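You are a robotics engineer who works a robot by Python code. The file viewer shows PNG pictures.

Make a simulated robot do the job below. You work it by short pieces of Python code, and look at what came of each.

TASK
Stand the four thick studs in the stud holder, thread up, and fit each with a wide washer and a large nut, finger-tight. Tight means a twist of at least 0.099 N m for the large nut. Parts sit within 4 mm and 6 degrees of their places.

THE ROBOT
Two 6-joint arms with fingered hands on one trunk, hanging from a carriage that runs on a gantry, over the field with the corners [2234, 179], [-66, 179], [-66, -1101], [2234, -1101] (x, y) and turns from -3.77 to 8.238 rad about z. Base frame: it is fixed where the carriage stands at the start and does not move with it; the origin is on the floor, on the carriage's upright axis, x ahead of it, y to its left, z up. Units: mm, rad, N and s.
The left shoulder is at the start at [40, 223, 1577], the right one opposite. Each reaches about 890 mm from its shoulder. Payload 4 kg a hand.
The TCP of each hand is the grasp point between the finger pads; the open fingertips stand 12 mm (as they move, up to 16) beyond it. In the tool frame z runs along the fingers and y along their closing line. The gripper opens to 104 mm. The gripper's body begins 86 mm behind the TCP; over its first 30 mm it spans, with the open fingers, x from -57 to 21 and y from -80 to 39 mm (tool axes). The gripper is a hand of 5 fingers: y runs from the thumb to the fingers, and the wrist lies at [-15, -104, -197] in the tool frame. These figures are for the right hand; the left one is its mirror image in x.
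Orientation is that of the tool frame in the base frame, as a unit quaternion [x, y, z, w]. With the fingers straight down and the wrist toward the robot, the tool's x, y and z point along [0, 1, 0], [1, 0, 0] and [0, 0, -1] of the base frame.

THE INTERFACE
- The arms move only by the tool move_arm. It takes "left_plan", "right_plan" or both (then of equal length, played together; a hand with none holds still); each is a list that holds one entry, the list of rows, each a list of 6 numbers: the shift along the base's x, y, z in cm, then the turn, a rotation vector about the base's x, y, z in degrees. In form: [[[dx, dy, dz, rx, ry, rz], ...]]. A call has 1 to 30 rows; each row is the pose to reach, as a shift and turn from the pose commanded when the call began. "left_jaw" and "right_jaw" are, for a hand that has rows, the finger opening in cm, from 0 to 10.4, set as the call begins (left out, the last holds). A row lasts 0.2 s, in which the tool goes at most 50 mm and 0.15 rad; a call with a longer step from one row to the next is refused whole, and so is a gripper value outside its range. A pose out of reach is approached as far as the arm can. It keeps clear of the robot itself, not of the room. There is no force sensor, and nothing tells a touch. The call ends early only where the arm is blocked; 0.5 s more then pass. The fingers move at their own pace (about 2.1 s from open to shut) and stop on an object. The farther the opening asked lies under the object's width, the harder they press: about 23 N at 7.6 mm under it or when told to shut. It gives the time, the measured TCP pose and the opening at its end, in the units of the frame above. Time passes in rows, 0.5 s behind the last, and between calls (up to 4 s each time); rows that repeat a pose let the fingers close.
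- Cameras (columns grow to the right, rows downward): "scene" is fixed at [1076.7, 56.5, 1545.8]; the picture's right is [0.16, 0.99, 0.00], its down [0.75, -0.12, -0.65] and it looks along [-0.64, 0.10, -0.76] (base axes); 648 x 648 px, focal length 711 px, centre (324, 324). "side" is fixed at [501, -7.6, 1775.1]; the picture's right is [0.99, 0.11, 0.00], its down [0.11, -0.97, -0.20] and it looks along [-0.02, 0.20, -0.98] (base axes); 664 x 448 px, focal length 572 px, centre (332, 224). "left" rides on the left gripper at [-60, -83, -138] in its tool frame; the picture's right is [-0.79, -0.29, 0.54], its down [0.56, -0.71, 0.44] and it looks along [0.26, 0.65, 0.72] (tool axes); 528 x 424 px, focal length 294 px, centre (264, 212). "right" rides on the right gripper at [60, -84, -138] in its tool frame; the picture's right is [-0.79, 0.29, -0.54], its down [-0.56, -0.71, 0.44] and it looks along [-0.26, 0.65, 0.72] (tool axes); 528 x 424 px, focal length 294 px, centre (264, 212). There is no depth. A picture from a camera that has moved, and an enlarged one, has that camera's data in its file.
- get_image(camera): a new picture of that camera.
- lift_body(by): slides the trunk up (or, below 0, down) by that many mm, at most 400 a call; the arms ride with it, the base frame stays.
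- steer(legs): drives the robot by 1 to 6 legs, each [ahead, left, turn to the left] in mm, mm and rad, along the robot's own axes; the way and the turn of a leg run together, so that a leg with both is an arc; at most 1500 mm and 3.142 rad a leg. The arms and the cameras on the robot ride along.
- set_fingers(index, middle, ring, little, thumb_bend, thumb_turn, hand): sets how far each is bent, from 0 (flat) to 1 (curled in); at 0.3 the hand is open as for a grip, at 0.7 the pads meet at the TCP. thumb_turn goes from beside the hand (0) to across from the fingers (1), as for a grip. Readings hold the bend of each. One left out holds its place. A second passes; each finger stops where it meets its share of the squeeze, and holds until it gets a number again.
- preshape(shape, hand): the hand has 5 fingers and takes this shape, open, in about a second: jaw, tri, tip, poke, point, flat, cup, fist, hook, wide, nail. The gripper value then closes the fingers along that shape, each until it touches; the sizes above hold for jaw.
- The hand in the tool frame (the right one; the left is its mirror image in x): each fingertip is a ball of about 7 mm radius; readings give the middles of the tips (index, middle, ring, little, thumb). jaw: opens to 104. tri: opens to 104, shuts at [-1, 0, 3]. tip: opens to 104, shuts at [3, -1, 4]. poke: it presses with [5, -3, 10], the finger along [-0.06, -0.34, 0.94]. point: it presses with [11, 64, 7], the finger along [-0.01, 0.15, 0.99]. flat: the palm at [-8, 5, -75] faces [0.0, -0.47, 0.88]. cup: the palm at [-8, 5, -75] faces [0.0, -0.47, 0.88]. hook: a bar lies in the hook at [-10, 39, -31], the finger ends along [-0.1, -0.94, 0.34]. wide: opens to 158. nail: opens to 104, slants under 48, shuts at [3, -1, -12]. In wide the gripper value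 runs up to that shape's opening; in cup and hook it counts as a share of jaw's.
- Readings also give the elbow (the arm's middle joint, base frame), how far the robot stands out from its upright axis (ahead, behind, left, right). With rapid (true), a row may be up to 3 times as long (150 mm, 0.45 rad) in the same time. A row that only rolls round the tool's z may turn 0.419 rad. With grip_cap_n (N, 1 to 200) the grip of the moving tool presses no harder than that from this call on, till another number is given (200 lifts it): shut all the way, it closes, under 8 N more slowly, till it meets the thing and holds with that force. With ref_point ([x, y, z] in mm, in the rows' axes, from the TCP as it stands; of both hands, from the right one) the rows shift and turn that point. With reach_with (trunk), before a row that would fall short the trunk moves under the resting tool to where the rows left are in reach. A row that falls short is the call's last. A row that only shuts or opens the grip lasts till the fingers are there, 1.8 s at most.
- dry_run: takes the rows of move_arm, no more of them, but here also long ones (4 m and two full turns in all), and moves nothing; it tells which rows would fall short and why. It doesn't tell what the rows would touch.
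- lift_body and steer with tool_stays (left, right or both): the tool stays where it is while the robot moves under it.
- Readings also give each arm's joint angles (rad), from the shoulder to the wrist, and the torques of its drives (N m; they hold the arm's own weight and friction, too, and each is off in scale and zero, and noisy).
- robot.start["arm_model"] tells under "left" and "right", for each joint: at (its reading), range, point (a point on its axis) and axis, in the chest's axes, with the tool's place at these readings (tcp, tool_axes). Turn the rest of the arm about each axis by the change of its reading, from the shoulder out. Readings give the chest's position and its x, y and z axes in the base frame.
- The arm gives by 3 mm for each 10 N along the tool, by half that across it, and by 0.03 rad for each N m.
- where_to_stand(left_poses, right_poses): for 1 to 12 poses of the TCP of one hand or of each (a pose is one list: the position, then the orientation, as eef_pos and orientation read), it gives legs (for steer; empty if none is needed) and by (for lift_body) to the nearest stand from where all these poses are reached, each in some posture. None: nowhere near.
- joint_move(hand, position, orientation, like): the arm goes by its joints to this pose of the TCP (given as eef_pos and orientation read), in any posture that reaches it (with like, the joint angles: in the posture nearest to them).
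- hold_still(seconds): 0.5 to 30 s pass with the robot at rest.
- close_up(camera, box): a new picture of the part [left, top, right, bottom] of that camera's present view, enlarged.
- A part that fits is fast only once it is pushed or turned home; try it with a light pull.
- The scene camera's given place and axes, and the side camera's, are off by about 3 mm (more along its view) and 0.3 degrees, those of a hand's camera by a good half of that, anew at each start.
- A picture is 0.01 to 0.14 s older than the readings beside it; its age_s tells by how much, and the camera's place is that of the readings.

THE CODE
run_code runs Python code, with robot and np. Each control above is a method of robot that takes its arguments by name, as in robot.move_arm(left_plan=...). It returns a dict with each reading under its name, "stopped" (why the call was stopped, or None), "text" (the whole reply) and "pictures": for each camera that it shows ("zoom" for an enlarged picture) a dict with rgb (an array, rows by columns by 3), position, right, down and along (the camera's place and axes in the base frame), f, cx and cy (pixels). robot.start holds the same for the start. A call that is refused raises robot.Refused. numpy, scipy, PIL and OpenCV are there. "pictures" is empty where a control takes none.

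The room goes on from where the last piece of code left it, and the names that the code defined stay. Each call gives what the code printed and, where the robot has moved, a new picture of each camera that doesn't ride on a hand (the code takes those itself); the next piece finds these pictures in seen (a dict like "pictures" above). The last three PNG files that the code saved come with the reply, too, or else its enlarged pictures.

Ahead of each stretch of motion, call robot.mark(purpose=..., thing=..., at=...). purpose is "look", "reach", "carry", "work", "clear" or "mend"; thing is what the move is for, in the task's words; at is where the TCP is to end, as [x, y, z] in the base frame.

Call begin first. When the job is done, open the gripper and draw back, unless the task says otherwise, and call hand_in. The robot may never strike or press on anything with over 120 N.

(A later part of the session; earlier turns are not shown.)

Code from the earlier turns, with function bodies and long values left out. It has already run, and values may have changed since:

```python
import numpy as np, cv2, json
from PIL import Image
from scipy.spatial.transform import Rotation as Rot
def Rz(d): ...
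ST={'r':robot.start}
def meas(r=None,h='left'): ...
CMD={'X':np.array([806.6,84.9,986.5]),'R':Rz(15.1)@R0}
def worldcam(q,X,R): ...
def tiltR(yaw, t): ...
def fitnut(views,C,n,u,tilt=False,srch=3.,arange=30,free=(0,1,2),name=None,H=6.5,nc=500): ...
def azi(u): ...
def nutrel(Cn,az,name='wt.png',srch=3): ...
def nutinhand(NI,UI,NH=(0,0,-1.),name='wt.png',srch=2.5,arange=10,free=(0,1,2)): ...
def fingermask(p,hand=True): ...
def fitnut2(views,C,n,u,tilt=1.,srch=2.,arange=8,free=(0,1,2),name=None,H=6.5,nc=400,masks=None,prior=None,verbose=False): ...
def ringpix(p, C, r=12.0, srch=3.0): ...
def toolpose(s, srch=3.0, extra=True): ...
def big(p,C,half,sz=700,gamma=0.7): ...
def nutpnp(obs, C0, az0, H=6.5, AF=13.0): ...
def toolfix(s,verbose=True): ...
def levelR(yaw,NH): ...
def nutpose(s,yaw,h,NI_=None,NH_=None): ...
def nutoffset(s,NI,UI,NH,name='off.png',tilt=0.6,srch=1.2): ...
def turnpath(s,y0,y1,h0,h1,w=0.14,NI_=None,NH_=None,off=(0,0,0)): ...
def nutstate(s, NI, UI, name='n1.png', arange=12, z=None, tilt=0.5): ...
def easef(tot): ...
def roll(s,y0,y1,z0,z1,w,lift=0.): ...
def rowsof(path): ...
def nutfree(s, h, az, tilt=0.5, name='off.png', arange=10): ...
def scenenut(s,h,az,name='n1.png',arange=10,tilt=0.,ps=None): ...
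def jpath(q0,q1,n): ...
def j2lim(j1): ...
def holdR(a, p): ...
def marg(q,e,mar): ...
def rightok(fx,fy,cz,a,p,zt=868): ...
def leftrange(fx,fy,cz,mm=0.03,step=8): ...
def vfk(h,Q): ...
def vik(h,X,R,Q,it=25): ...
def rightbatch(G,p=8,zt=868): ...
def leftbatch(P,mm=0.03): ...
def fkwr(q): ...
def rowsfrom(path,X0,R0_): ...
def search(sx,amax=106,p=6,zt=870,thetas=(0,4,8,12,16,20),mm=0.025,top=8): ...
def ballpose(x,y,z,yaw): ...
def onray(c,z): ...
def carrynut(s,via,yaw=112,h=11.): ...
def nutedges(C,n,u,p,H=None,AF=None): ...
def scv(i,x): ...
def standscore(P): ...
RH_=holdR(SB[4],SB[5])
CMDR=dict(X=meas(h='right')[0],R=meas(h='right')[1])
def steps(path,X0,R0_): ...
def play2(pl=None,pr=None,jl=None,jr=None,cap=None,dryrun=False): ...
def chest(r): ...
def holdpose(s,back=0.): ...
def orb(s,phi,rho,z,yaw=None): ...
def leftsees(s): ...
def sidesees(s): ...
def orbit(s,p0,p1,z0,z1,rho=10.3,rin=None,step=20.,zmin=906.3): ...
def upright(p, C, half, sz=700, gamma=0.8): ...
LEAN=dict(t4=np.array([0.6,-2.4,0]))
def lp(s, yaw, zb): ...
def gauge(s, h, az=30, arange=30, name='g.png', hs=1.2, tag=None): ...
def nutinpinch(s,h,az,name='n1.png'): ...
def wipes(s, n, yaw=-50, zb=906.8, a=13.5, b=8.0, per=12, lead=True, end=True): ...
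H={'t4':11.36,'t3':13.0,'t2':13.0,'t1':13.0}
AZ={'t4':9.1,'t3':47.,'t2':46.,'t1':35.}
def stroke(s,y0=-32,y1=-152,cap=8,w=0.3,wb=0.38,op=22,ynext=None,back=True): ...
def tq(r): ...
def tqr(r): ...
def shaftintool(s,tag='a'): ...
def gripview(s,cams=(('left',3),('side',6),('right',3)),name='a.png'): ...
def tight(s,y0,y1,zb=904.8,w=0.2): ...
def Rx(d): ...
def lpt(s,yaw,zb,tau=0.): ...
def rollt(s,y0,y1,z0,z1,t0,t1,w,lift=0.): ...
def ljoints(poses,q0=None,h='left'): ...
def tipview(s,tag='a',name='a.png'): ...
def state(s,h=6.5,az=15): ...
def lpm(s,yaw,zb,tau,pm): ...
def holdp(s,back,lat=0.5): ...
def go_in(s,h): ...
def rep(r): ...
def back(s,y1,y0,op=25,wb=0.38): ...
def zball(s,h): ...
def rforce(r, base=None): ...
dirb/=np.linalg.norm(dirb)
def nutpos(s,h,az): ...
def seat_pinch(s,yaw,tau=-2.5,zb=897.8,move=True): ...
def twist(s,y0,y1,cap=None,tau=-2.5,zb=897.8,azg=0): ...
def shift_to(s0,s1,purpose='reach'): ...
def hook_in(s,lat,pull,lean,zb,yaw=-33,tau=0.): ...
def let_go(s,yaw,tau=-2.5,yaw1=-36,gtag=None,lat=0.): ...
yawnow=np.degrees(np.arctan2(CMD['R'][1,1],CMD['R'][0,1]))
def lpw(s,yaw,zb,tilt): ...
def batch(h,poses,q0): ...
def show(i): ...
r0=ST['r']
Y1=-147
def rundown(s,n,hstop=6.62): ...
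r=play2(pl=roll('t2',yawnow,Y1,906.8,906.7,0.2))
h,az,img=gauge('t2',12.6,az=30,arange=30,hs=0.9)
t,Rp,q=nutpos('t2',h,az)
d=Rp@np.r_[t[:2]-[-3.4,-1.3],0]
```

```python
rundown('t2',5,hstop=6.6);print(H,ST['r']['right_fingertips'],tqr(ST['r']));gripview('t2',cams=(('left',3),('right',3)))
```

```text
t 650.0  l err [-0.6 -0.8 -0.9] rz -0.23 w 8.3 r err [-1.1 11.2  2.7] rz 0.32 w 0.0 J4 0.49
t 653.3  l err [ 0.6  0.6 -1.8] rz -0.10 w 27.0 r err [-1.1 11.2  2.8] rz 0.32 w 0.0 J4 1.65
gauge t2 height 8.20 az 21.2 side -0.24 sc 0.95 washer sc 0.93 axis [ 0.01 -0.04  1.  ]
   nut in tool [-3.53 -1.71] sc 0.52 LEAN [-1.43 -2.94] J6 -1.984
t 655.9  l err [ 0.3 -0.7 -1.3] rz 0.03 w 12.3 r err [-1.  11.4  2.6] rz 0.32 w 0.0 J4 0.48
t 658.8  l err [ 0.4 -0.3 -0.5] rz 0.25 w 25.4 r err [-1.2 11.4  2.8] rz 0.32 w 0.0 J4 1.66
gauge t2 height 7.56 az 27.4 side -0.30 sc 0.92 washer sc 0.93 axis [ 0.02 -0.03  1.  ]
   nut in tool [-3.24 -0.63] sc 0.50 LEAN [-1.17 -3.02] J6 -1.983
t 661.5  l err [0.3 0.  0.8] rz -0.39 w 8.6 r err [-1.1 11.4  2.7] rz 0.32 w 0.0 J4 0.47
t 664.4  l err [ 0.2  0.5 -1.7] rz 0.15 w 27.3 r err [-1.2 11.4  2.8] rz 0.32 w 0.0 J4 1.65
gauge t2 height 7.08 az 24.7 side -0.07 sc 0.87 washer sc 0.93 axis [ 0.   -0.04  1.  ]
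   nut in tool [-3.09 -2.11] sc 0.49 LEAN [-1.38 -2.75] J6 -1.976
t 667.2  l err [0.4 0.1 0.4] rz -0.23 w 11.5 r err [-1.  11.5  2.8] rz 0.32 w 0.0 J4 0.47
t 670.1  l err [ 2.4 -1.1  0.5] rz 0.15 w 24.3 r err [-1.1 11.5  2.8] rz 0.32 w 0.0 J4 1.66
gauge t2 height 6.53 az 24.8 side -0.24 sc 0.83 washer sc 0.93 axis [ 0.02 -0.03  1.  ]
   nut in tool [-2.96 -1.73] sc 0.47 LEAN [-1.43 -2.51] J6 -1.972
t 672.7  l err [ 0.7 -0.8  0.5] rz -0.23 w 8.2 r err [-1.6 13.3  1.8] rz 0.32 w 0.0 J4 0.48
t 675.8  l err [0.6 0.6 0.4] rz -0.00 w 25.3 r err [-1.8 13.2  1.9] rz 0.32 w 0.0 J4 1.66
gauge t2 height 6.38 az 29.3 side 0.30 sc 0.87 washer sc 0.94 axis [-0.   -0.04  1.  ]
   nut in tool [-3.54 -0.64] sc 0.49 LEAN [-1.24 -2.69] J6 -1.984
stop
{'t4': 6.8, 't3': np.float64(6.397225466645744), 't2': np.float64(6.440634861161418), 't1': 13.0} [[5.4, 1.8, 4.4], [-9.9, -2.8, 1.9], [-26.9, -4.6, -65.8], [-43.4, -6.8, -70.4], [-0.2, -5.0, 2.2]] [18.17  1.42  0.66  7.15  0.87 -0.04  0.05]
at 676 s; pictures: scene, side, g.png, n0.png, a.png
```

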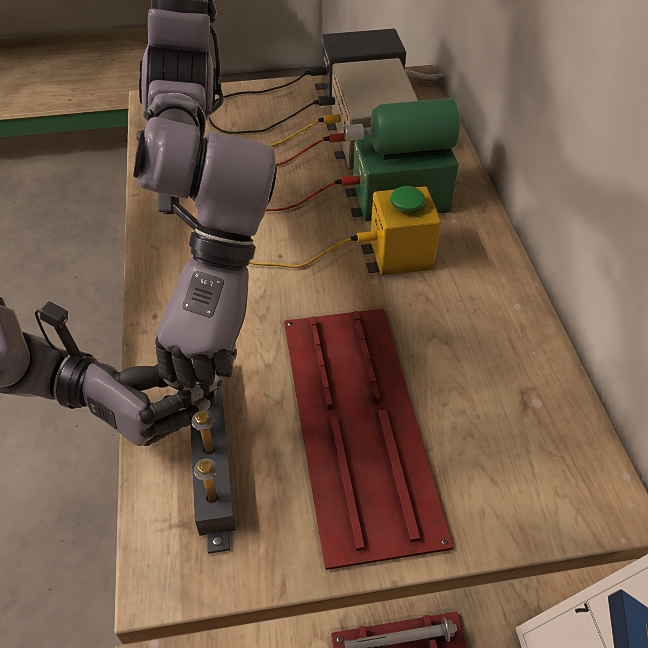

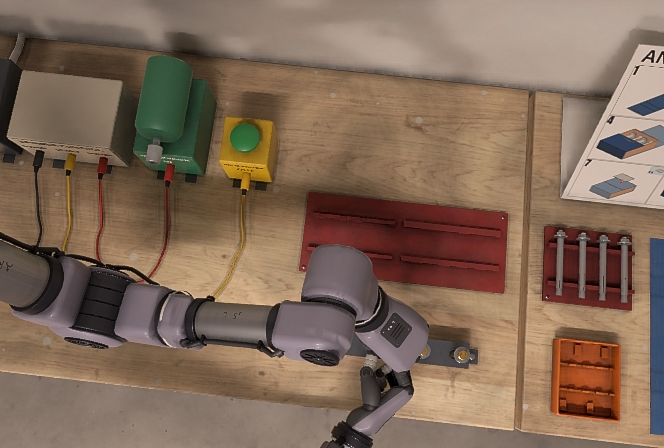

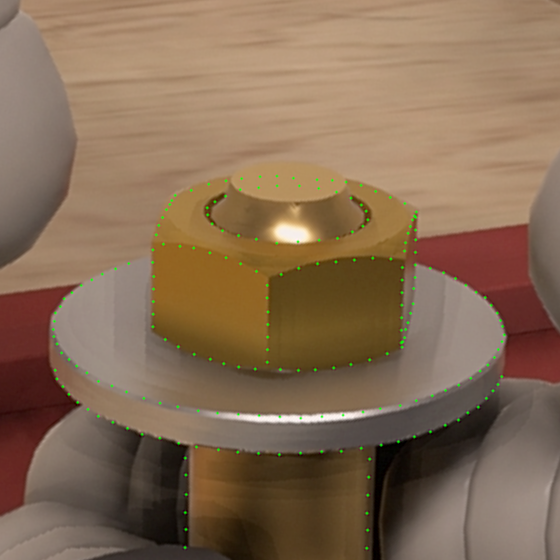

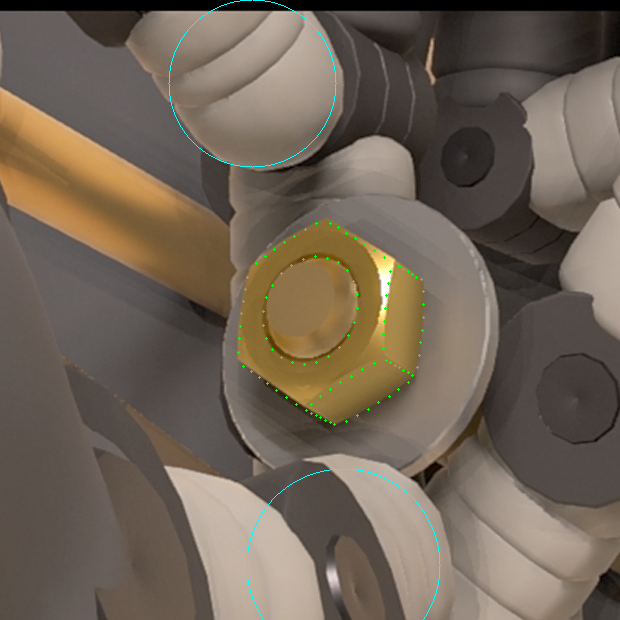

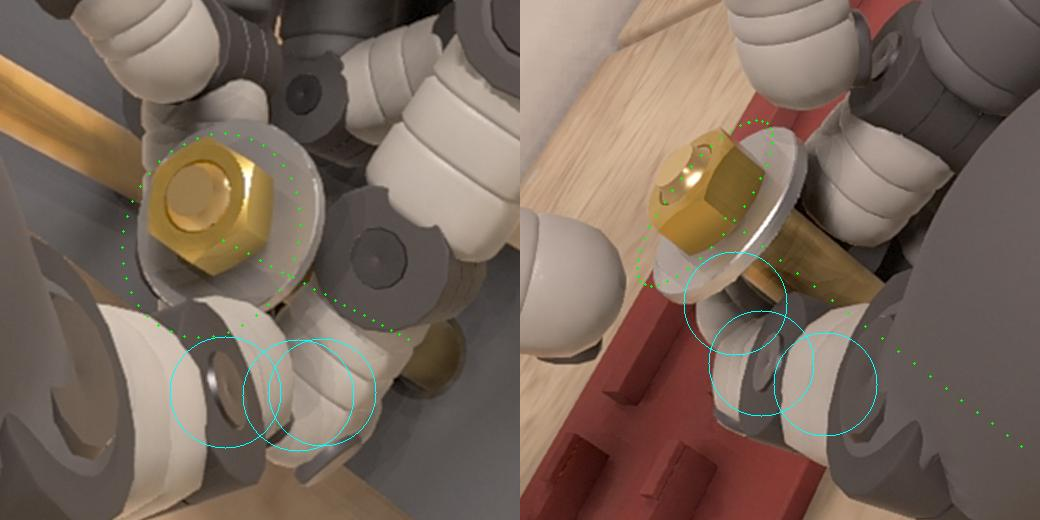

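```python
def prep_tight(s,yaw,pull,dy=-2.0,dz=0.):
    XR0=CMDR['X'].copy();L0=LEAN[s].copy();z0=zball(s,6.4);n=max(4,int(np.ceil(np.radians(abs(yaw+32))/0.14+1)));sp=np.ones(n);sp[0]=0.55;sp[-1]=0.45;fr=np.cumsum(sp)/sp.sum();pl=[]
    for a in fr:
        LEAN[s]=L0+[0,dy*a,0];pl.append(lpt(s,-32+(yaw+32)*a,z0+(905.4-z0)*a,-2.5*a))
    r=play2(pl=pl,pr=[(XR0+(dirb*pull+[0,0,dz])*a,RH_) for a in fr]);print('right',tqr(r),r['right_joint angles'],np.array(r['right_fingertips'])[[0,1,4]].tolist())
    t,Rp,q=nutpos(s,6.4,AZ[s]);d=Rp@np.r_[t[:2]-[-2.0,-1.8],0];d[2]=0;print('nut in tool',t,q,'corr',d);return d
d=prep_tight('t2',-70,13.,dz=-1.0);state('t2')
```

```text
t 678.1  l err [ 0.5  0.3 -1.3] rz 0.16 w 25.3 r err [-6.9 22.   3.1] rz 0.66 w 0.0 J4 1.48
right [20.36 11.17  0.68  8.11  0.55  0.61  0.13] [0.745, -0.239, 0.0, 0.267, 1.677, -0.935, -0.681] [[6.3, 3.6, 3.5], [-9.5, -2.4, 2.3], [-0.2, -4.2, 2.2]]
nut in tool [-2.05 -2.58  3.27] 0.5113979739204276 corr [-0.32  0.71  0.  ]
torques [16.32 -0.46  0.74  6.69 -0.08  0.4   0.1 ] [20.36 11.17  0.68  8.11  0.55  0.61  0.13] tips [[-6.5, 19.2, 3.4], [0.3, -20.5, 3.2]] [[6.3, 3.6, 3.5], [-9.5, -2.4, 2.3], [-0.2, -4.2, 2.2]]
at 678 s; pictures: scene, side, n0.png, a.png
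```

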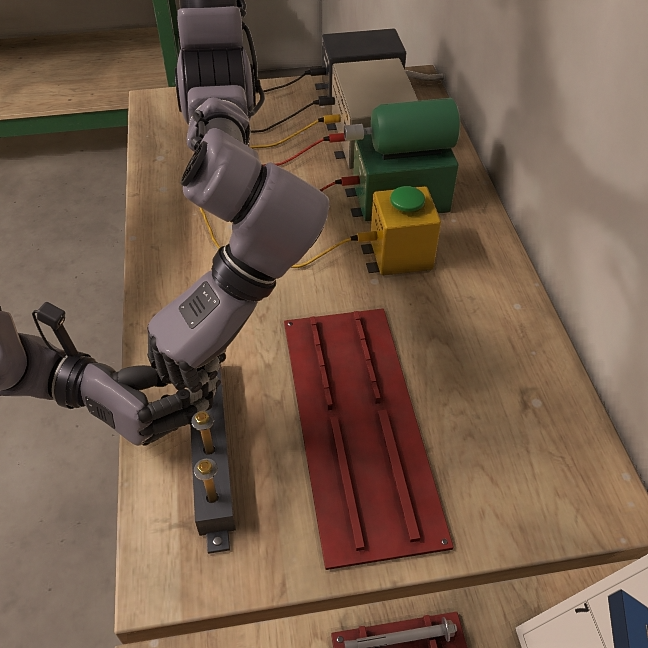

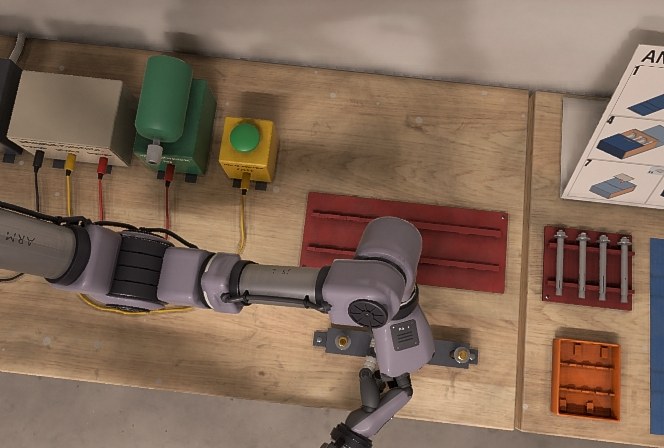

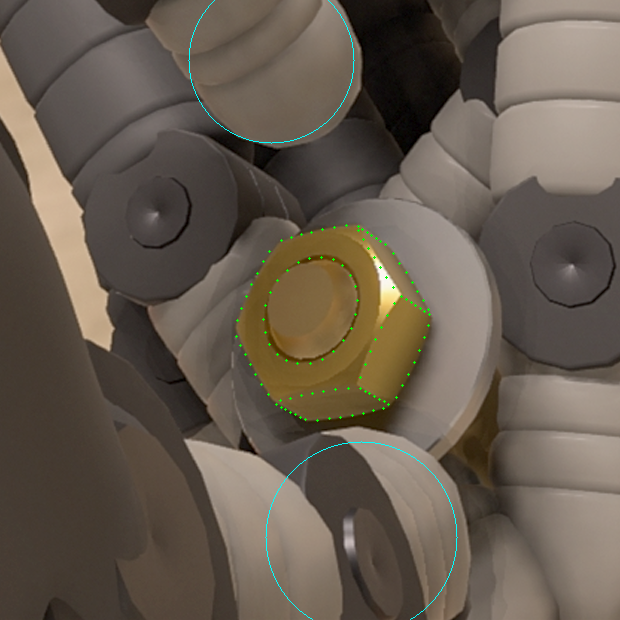

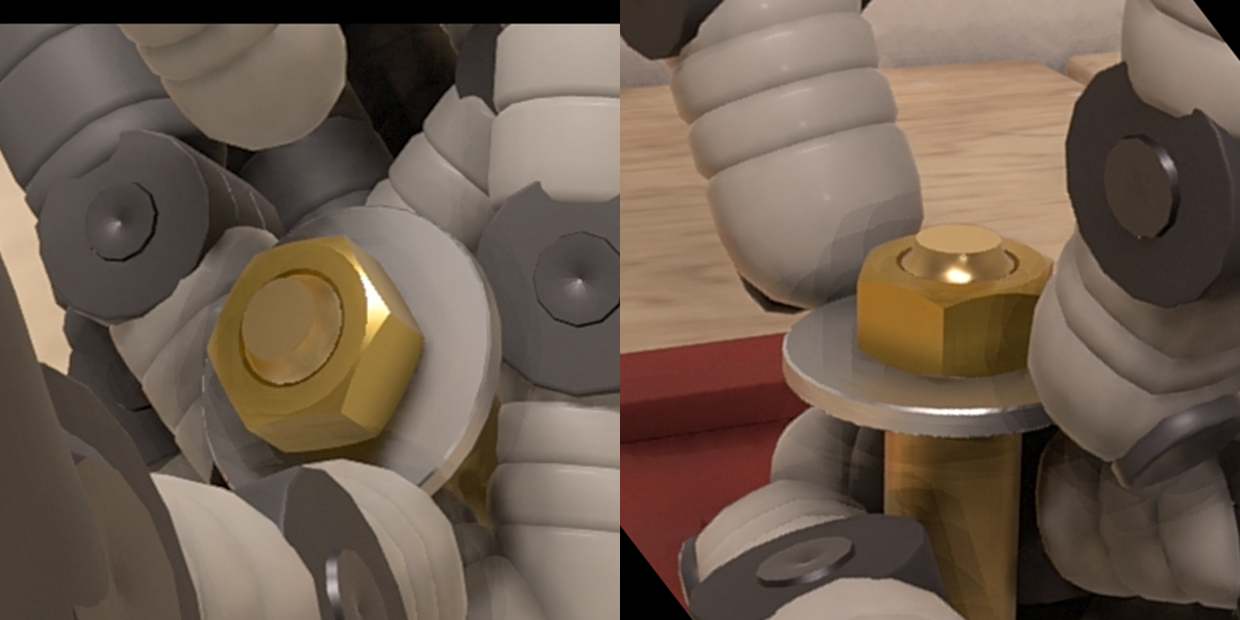

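```python
def twist2(s,y0,y1,pull,tau=-2.5,zb=897.8,azg=0):
    LEAN[s]=LEAN[s]+[0,-0.2*pull,0];pl=rollt(s,y0,y1,zb,zb,tau,tau,0.12);XR0=CMDR['X'].copy()
    r=play2(pl=pl,pr=[(XR0+dirb*pull*min(1,(i+1)/2),RH_) for i in range(len(pl))],jl=0,cap=200)
    state(s);p0=Image.open('n0.png').copy();t,Rp,q=nutpos(s,6.4,azg);print('nut in tool',t,q);Image.fromarray(np.hstack([np.array(p0),np.array(Image.open('n0.png'))])).save('n0.png');return t
LEAN['t2']=LEAN['t2']+d*0.7
t=seat_pinch('t2',-70,move=False);tp=np.array(ST['r']['left_fingertips'])
print(ljoints([lpt('t2',-115,904.5,-2.5),lpt('t2',-115,897.8,-2.5)]))
if abs(t[0]+2.0)<1.6 and tp[0,1]-tp[4,1]<25.5: t=twist2('t2',-70,-115,3.5,azg=AZ['t2']-10)
```

```text
t 679.8  l err [ 2.4 -0.4  6. ] rz 0.17 w 7.0 r err [-6.8 22.1  3.1] rz 0.66 w 0.0 J4 1.48
torques [10.25  1.76  0.74  2.65 -1.31  0.35 -0.25]
nut in tool [-2.02 -2.65  3.54] 0.31656660631663136 [[-6.0, 7.8, 3.7], [0.2, -12.6, 2.0]]
[[ 0.76 -0.06  0.    0.98  0.64 -1.96 -1.78  0.29  0.05]
 [ 0.76 -0.06  0.    0.95  0.64 -1.94 -1.8   0.29  0.07]]
t 681.9  l err [ 1.4 -0.9  6.9] rz 0.41 w 4.7 r err [-7.3 25.   3.2] rz 0.73 w 0.0 J4 0.97
torques [13.27  1.87  0.72  3.39 -1.23  0.29 -0.25] [22.13 15.03  0.43  8.22  0.75  0.92  0.12] tips [[-5.5, 6.8, 3.8], [0.3, -11.9, 2.2]] [[6.3, 3.6, 3.5], [-10.3, -1.5, 3.1], [-0.2, -4.2, 2.2]]
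nut in tool [-1.89 -2.66  4.85] 0.3904493727891623
at 682 s; pictures: scene, side, a.png, n0.png
```

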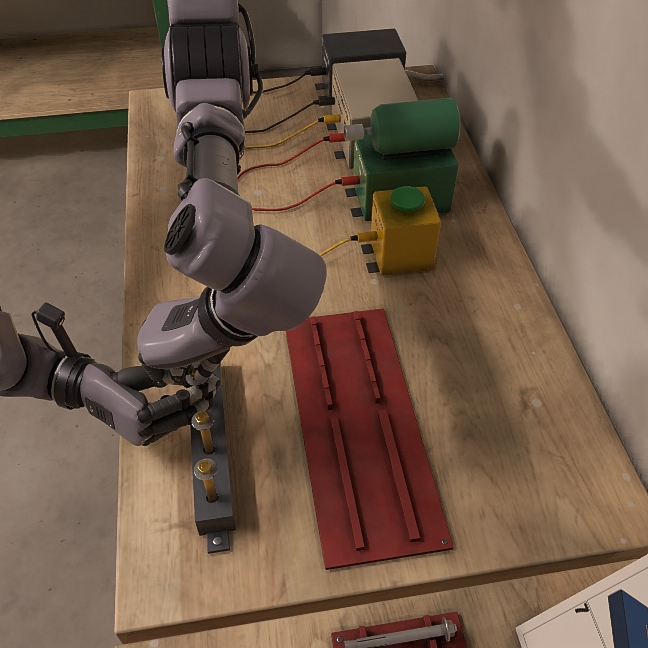

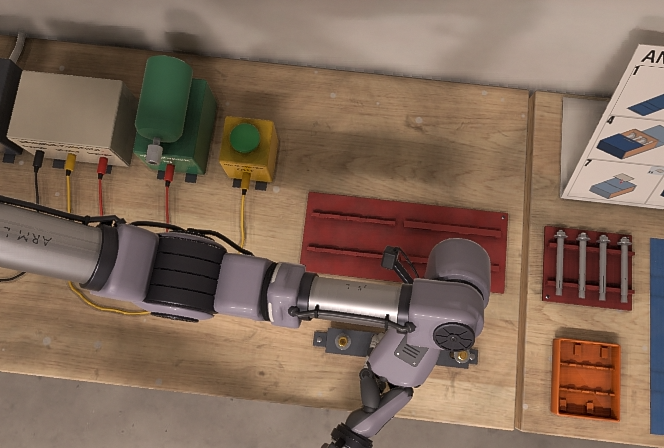

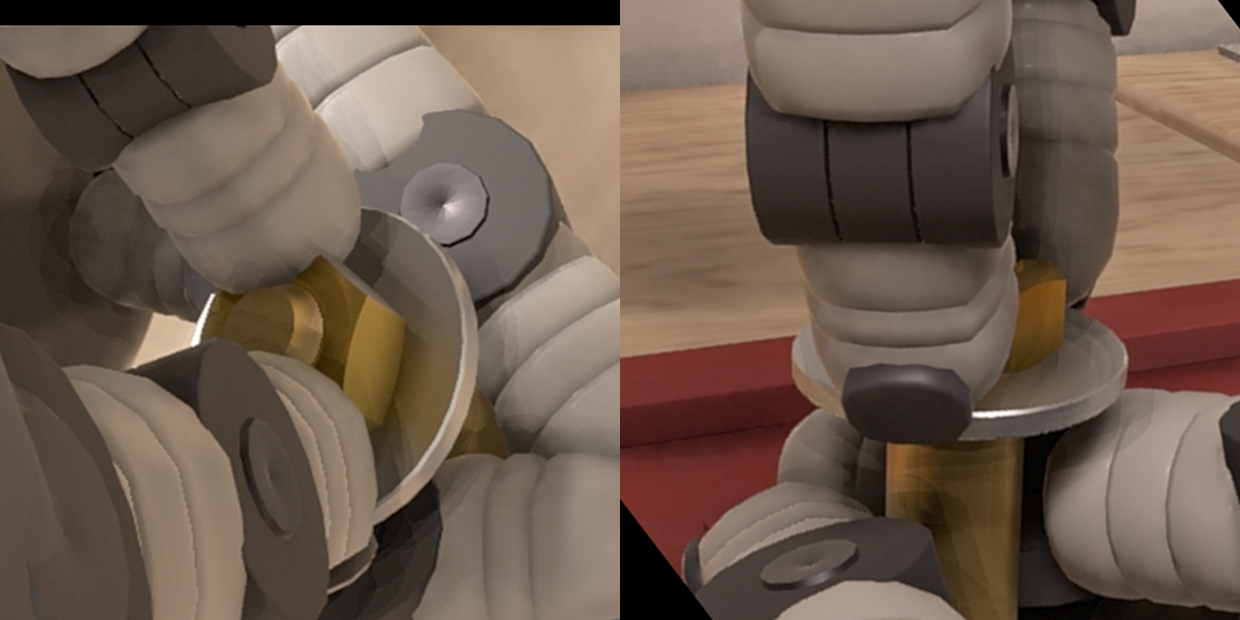

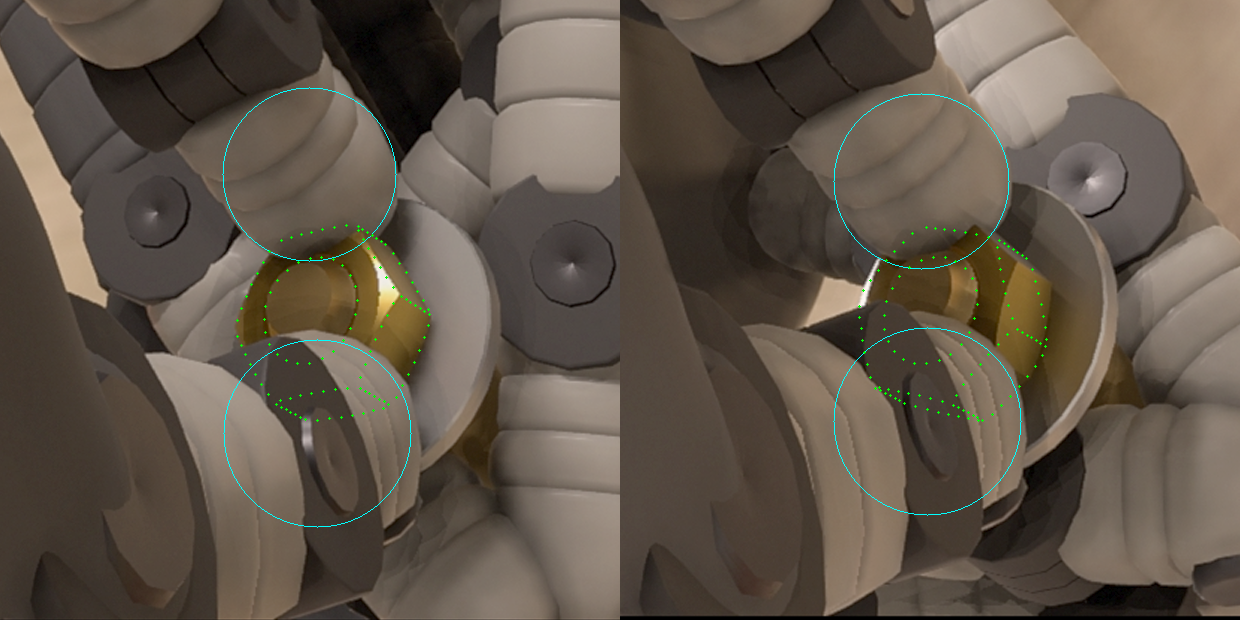

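```python
print(ljoints([lpt('t2',y,897.8,-2.5) for y in(-125,-131,-137)]));print(ljoints([lpt('t2',y,904.7,-2.5) for y in(-125,-131,-137)]))
pl=rollt('t2',-115,-135,897.8,897.8,-2.5,-2.5,0.12)
if play2(pl=pl,dryrun=True):
    r=play2(pl=pl);state('t2');p0=np.array(Image.open('n0.png'))[:,620:];t,Rp,q=nutpos('t2',6.4,40);print(t,q);Image.fromarray(np.hstack([p0,np.array(Image.open('n0.png'))])).save('n0.png')
```

```text
[[ 0.85 -0.08  0.    0.79  0.57 -1.97 -1.98  0.29  0.04]
 [ 0.9  -0.1   0.    0.68  0.53 -1.97 -2.09  0.29  0.04]
 [ 0.97 -0.11  0.    0.54  0.48 -1.95 -2.21  0.29  0.05]]
[[ 0.84 -0.08  0.    0.82  0.58 -1.99 -1.96  0.29  0.01]
 [ 0.89 -0.1   0.    0.72  0.53 -2.   -2.07  0.29  0.01]
 [ 0.95 -0.11  0.    0.59  0.48 -1.99 -2.19  0.29  0.02]]
DRY every row is in reach
t 683.3  l err [-0.9 -5.3  5.6] rz -0.07 w 1.5 r err [-7.3 25.5  3.1] rz 0.83 w 0.0 J4 0.59
torques [18.23 10.13  0.81  5.61 -3.6   1.38 -0.26] [20.48 15.52  0.47  7.78  0.5   0.02  0.25] tips [[-5.2, 0.6, 1.5], [4.7, 5.9, -3.7]] [[5.9, 4.5, 5.4], [-10.1, -0.1, 3.8], [0.9, -3.4, 2.4]]
[-6.2  -8.85  0.9 ] 0.3225926373612917
at 683 s; pictures: scene, side, a.png, n0.png
```

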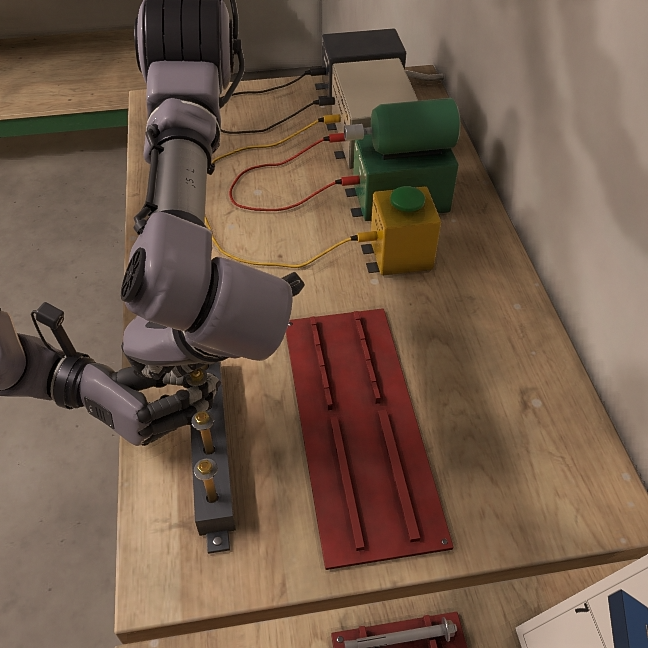

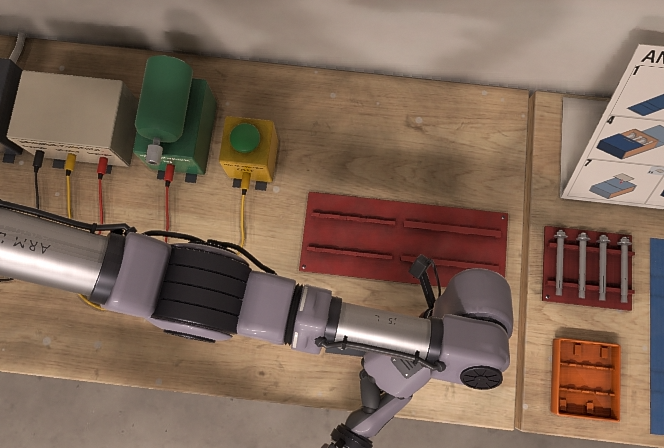

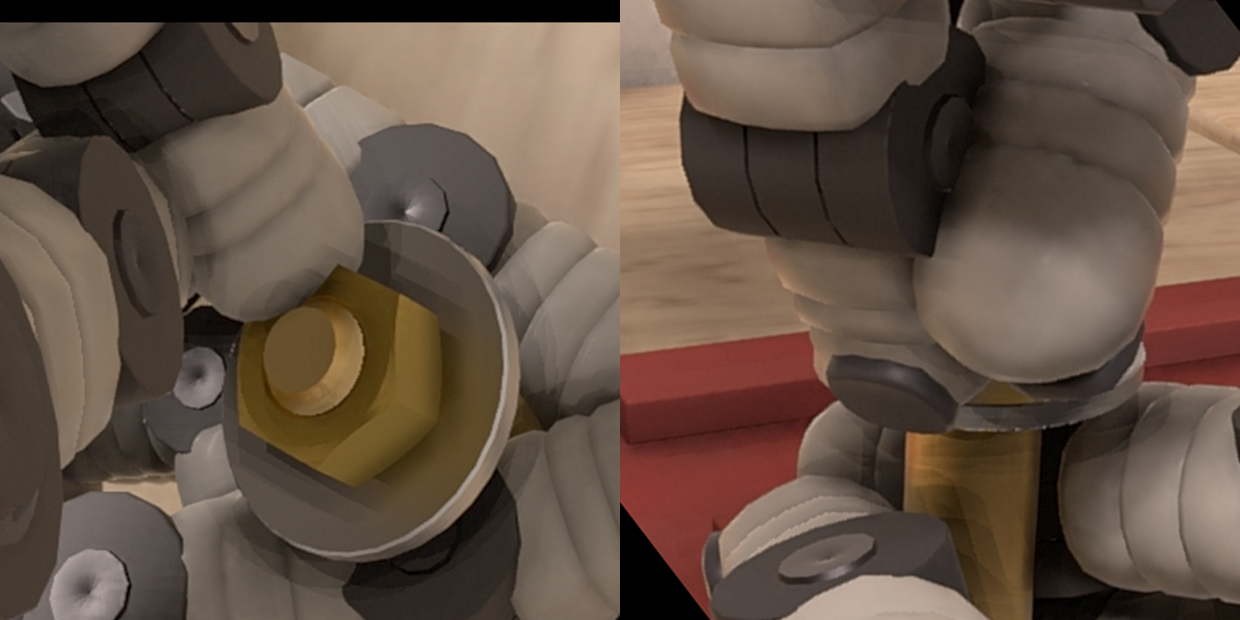

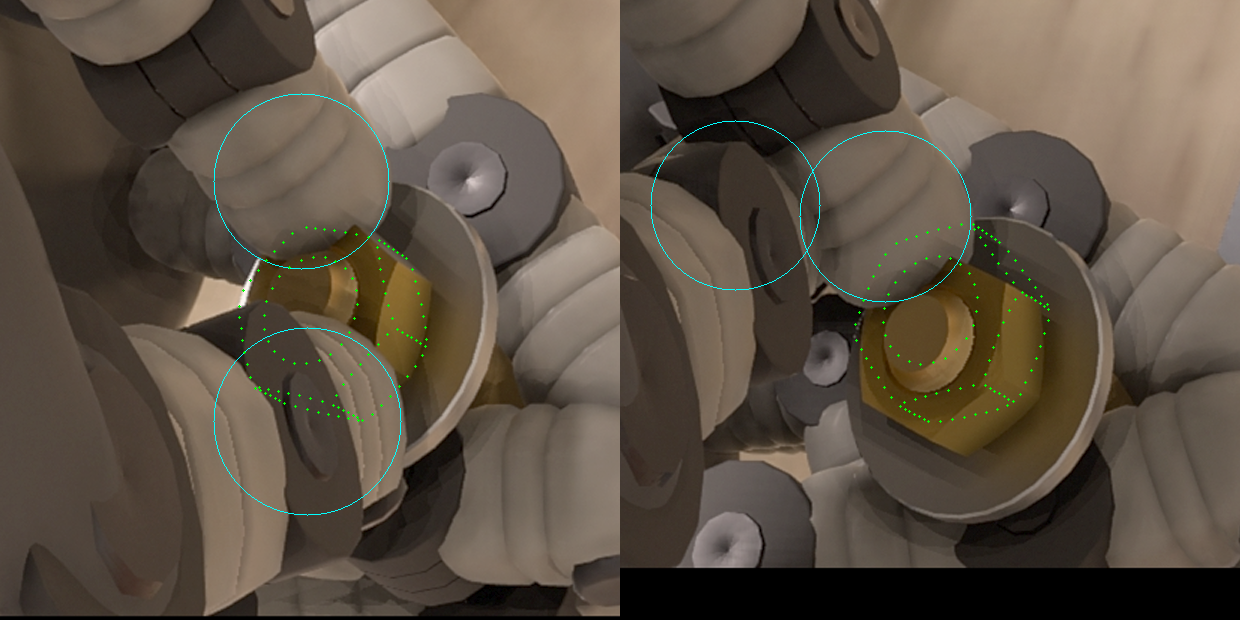

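```python
prev=np.array(Image.open('g.png'))
Xm,Rm=meas();R_=CMD['R'].copy();LEAN['t2']=LEAN['t2']+[1.2,0,0];Xup=lpt('t2',-135,918,-2.5)[0]
robot.mark(purpose='clear',thing='large nut',at=[float(v) for v in lpt('t2',-40,918,-2.5)[0]])
pl=[(Xm+[0,0,2.5],R_),(Xm+[0,0,8],R_),(Xup*[.5,.5,1]+Xm*[.5,.5,0],lpt('t2',-130,918,-2.5)[1])]
print(ljoints(pl));ok=play2(pl=pl,dryrun=True)
```

```text
[[ 0.93 -0.12  0.    0.65  0.5  -2.   -2.14  0.28  0.01]
 [ 0.92 -0.12  0.    0.69  0.5  -2.02 -2.13  0.28 -0.02]
 [ 0.87 -0.1   0.    0.8   0.55 -2.04 -2.02  0.28 -0.04]]
DRY left hand would fall short: row 3 (row 3: joint 5 at its end (1 is at the shoulder); short by 6.0 mm and 0.07 rad; another posture of the arm reaches the last pose; with reach_with the robot looks for a place from which the rows are in reach)
at 683 s; pictures: scene, side
```

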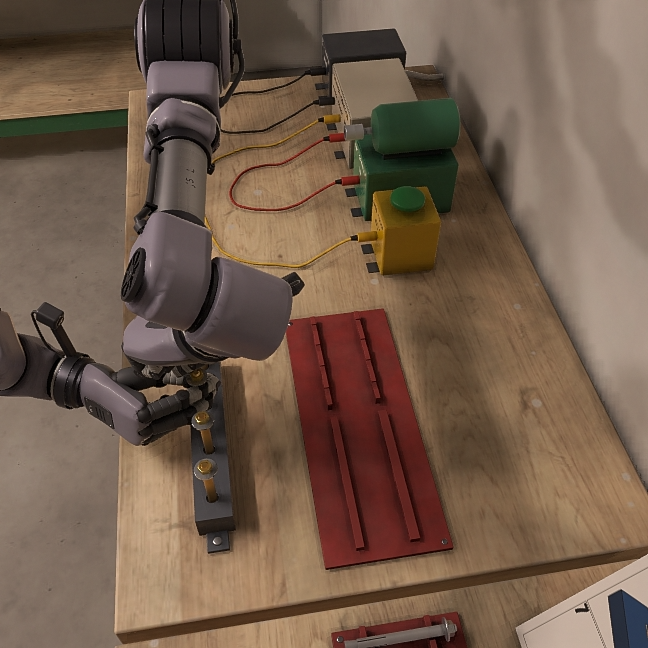

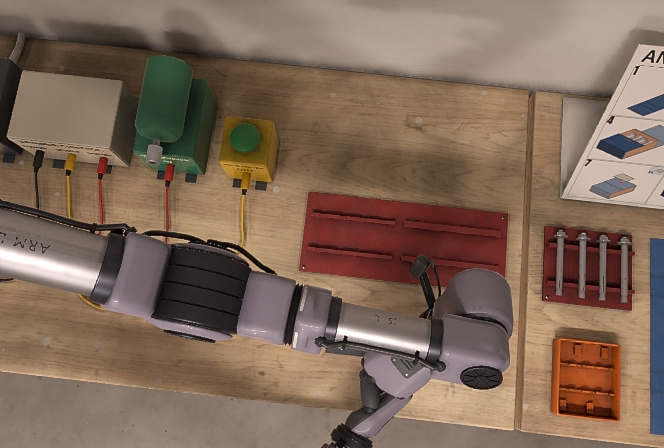

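```python
def Ry(d): return Rot.from_rotvec([0,np.radians(d),0]).as_matrix()
pl=[(Xm+[0.5,0,2.5],Ry(0.7)@R_),(Xm+[1.5,0.5,7],Ry(2.2)@R_),(Xm+[3,2,11.5],Ry(3.2)@Rz(2)@R_),(Xm+[3,4,14],Ry(3.2)@Rz(9)@R_),(lpt('t2',-118,918,-2.5)[0]+[1,0,0],Ry(2)@Rz(17)@R_),lpt('t2',-110.5,918,-2.5)]
print(ljoints(pl),steps(pl,CMD['X'],CMD['R']))
if play2(pl=pl,dryrun=True):
    r=play2(pl=pl)
    r=play2(pl=rollt('t2',-110.5,-40,918,918,-2.5,-2.5,0.3),jl=25)
    h,az,img=gauge('t2',6.3,az=30,arange=30,hs=0.5,tag='b');AZ['t2']=az
    Image.fromarray(np.hstack([prev,img])).resize((1680,840),Image.BICUBIC).save('a.png');print(tqr(r))
```

```text
[[ 0.95 -0.11  0.    0.6   0.5  -1.99 -2.15  0.29  0.02]
 [ 1.01 -0.11  0.    0.49  0.51 -1.96 -2.16  0.29  0.04]
 [ 1.03 -0.1   0.    0.47  0.53 -1.96 -2.13  0.3   0.05]
 [ 0.92 -0.08  0.    0.7   0.59 -2.01 -1.96  0.31  0.  ]
 [ 0.83 -0.07  0.    0.89  0.64 -2.   -1.81  0.31  0.01]
 [ 0.74 -0.05  0.    1.08  0.67 -1.97 -1.67  0.29  0.04]] (np.float64(9.716225182942898), np.float64(0.14118587419838502))
DRY every row is in reach
t 685.0  l err [-0.3  0.3 -1.2] rz -0.12 w 0.1 r err [-7.9 26.6  3. ] rz 1.01 w 0.0 J4 1.07
t 686.6  l err [ 0.7  1.  -1.5] rz 0.20 w 24.8 r err [-7.8 26.6  3. ] rz 1.01 w 0.0 J4 1.68
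gauge t2 height 6.66 az 54.8 side -0.09 sc 0.81 washer sc 0.94 axis [ 0.01 -0.04  1.  ]
[20.4  14.46  0.65  8.11  0.74  1.48  0.13]
at 687 s; pictures: scene, side, g.png, a.png
```

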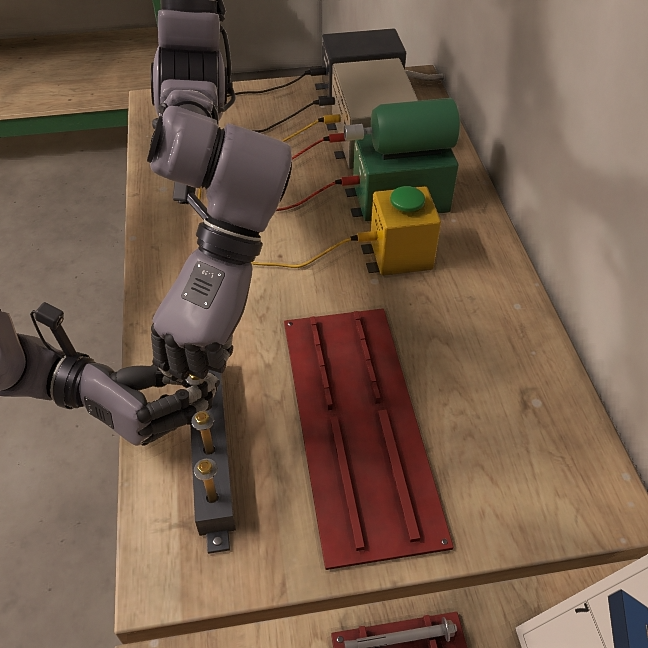

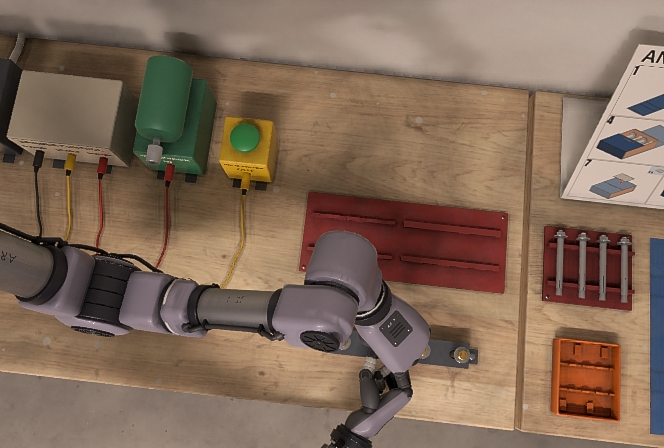

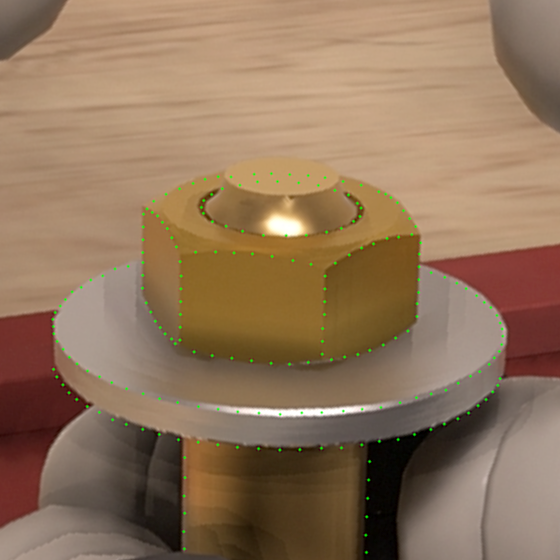

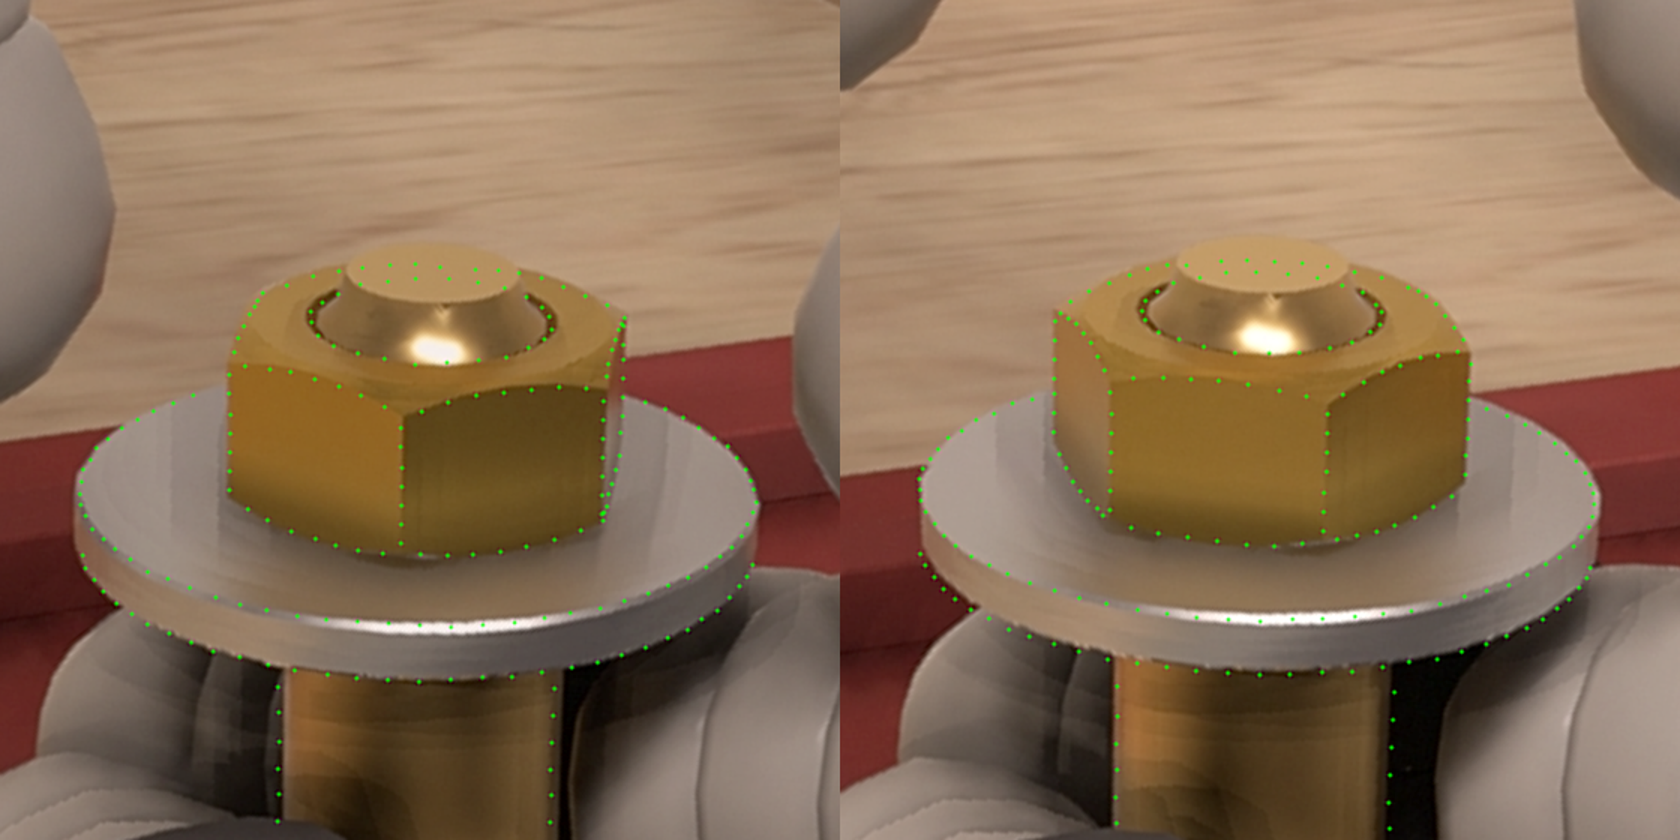

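```python
robot.mark(purpose='mend',thing='large nut',at=[float(v) for v in lpt('t2',-93,904.5,-2.5)[0]])
t,Rp,q=nutpos('t2',6.4,AZ['t2']);d=Rp@np.r_[t[:2]-[-2.0,-1.8],0];d[2]=0;print(t,q,d)
# the hand leans 2.5 deg, so take out what 12.5 mm of height adds
d=d+(Rp@[0,0,1])*[1,1,0]*(t[2]-4.5);print(d)
LEAN['t2']=LEAN['t2']+d*0.8
r=play2(pl=[lpt('t2',-40-8*a,918-12.3*a,-2.5) for a in(0.2,0.55,0.87,1)])
t,Rp,q=nutpos('t2',6.4,AZ['t2']);d=Rp@np.r_[t[:2]-[-1.8,-1.8],0];d[2]=0;print('nut in tool',t,q,'corr',d,tq(r))
```

```text
[-2.13 -0.87 17.29] 0.3951845956882875 [ 0.63 -0.7   0.  ]
[ 1.02 -1.05  0.  ]
t 687.7  l err [-0.9 -0.  -1.7] rz -0.16 w 24.8 r err [-7.9 26.5  2.9] rz 0.89 w 0.0 J4 1.62
nut in tool [-0.67 -3.37  2.93] 0.4369073520245945 corr [-0.21  1.92  0.  ] [14.49 -1.57  0.51  6.77 -0.1   0.52  0.14]
at 688 s; pictures: scene, side, n0.png
```

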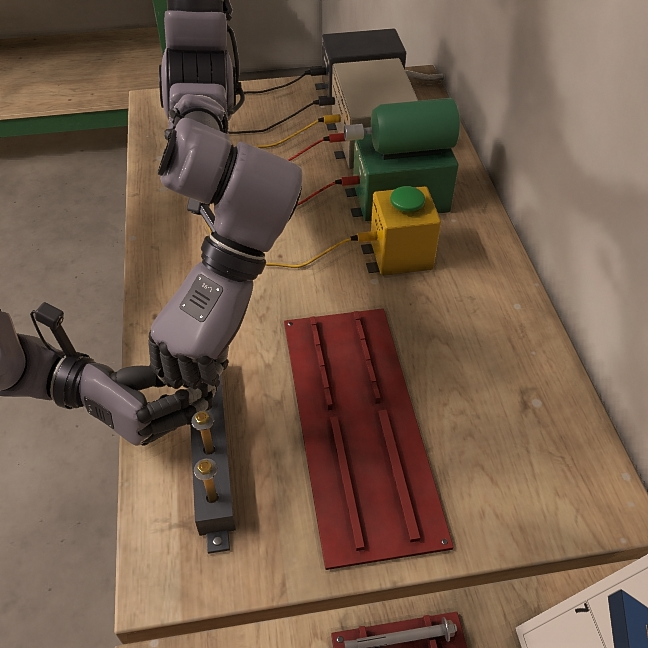

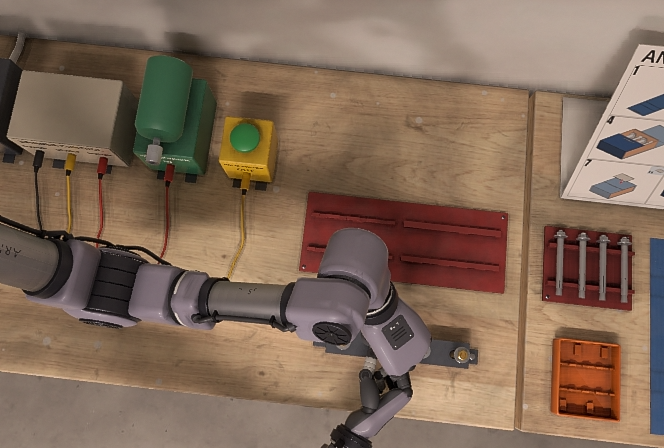

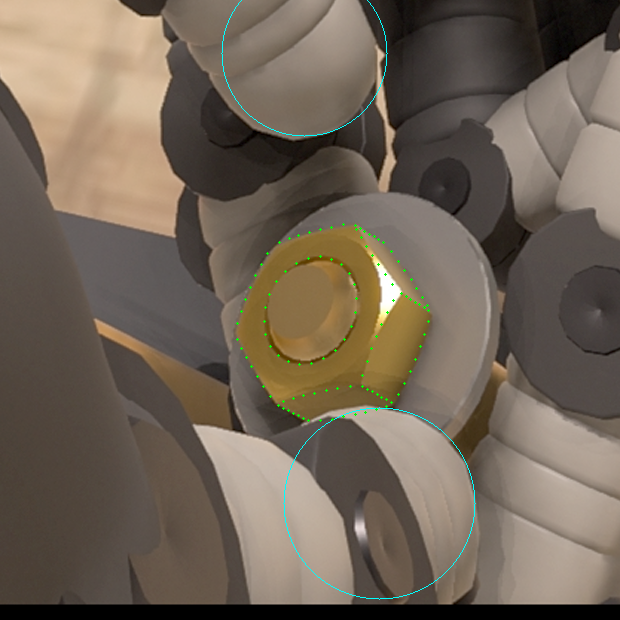

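```python
LEAN['t2']=LEAN['t2']+[-0.2,1.6,0]
t=seat_pinch('t2',-48,move=False);tp=np.array(ST['r']['left_fingertips'])
if abs(t[0]+1.8)<1.7 and tp[0,1]-tp[4,1]<25.5: t=twist('t2',-48,-88,cap=200,azg=AZ['t2']-10)
```

```text
t 689.4  l err [ 3.6 -2.6  5.6] rz -0.06 w 10.1 r err [-7.7 26.6  2.9] rz 1.01 w 0.0 J4 1.62
torques [ 8.54  2.39  0.68  2.51 -1.72 -0.18 -0.27]
nut in tool [-1.57 -3.07  2.78] 0.35717533424239406 [[-6.3, 7.3, 4.4], [-0.4, -16.4, 2.0]]
t 691.4  l err [ 1.2 -2.6  5.7] rz 0.17 w 5.1 r err [-6.5 25.1  2.6] rz 0.67 w 0.0 J4 1.30
torques [12.36  3.27  0.61  3.05 -1.4   0.95 -0.58] [20.32 14.03  0.48  8.4   0.5   0.55  0.15] tips [[-6.0, 4.8, 3.8], [-1.3, -13.9, 2.1]] [[5.6, 4.8, 3.3], [-10.1, -0.1, 3.8], [0.9, -3.4, 2.4]]
nut in tool [ 0.17 -5.65  2.86] 0.29046940198751603
at 691 s; pictures: scene, side, a.png, n0.png
```

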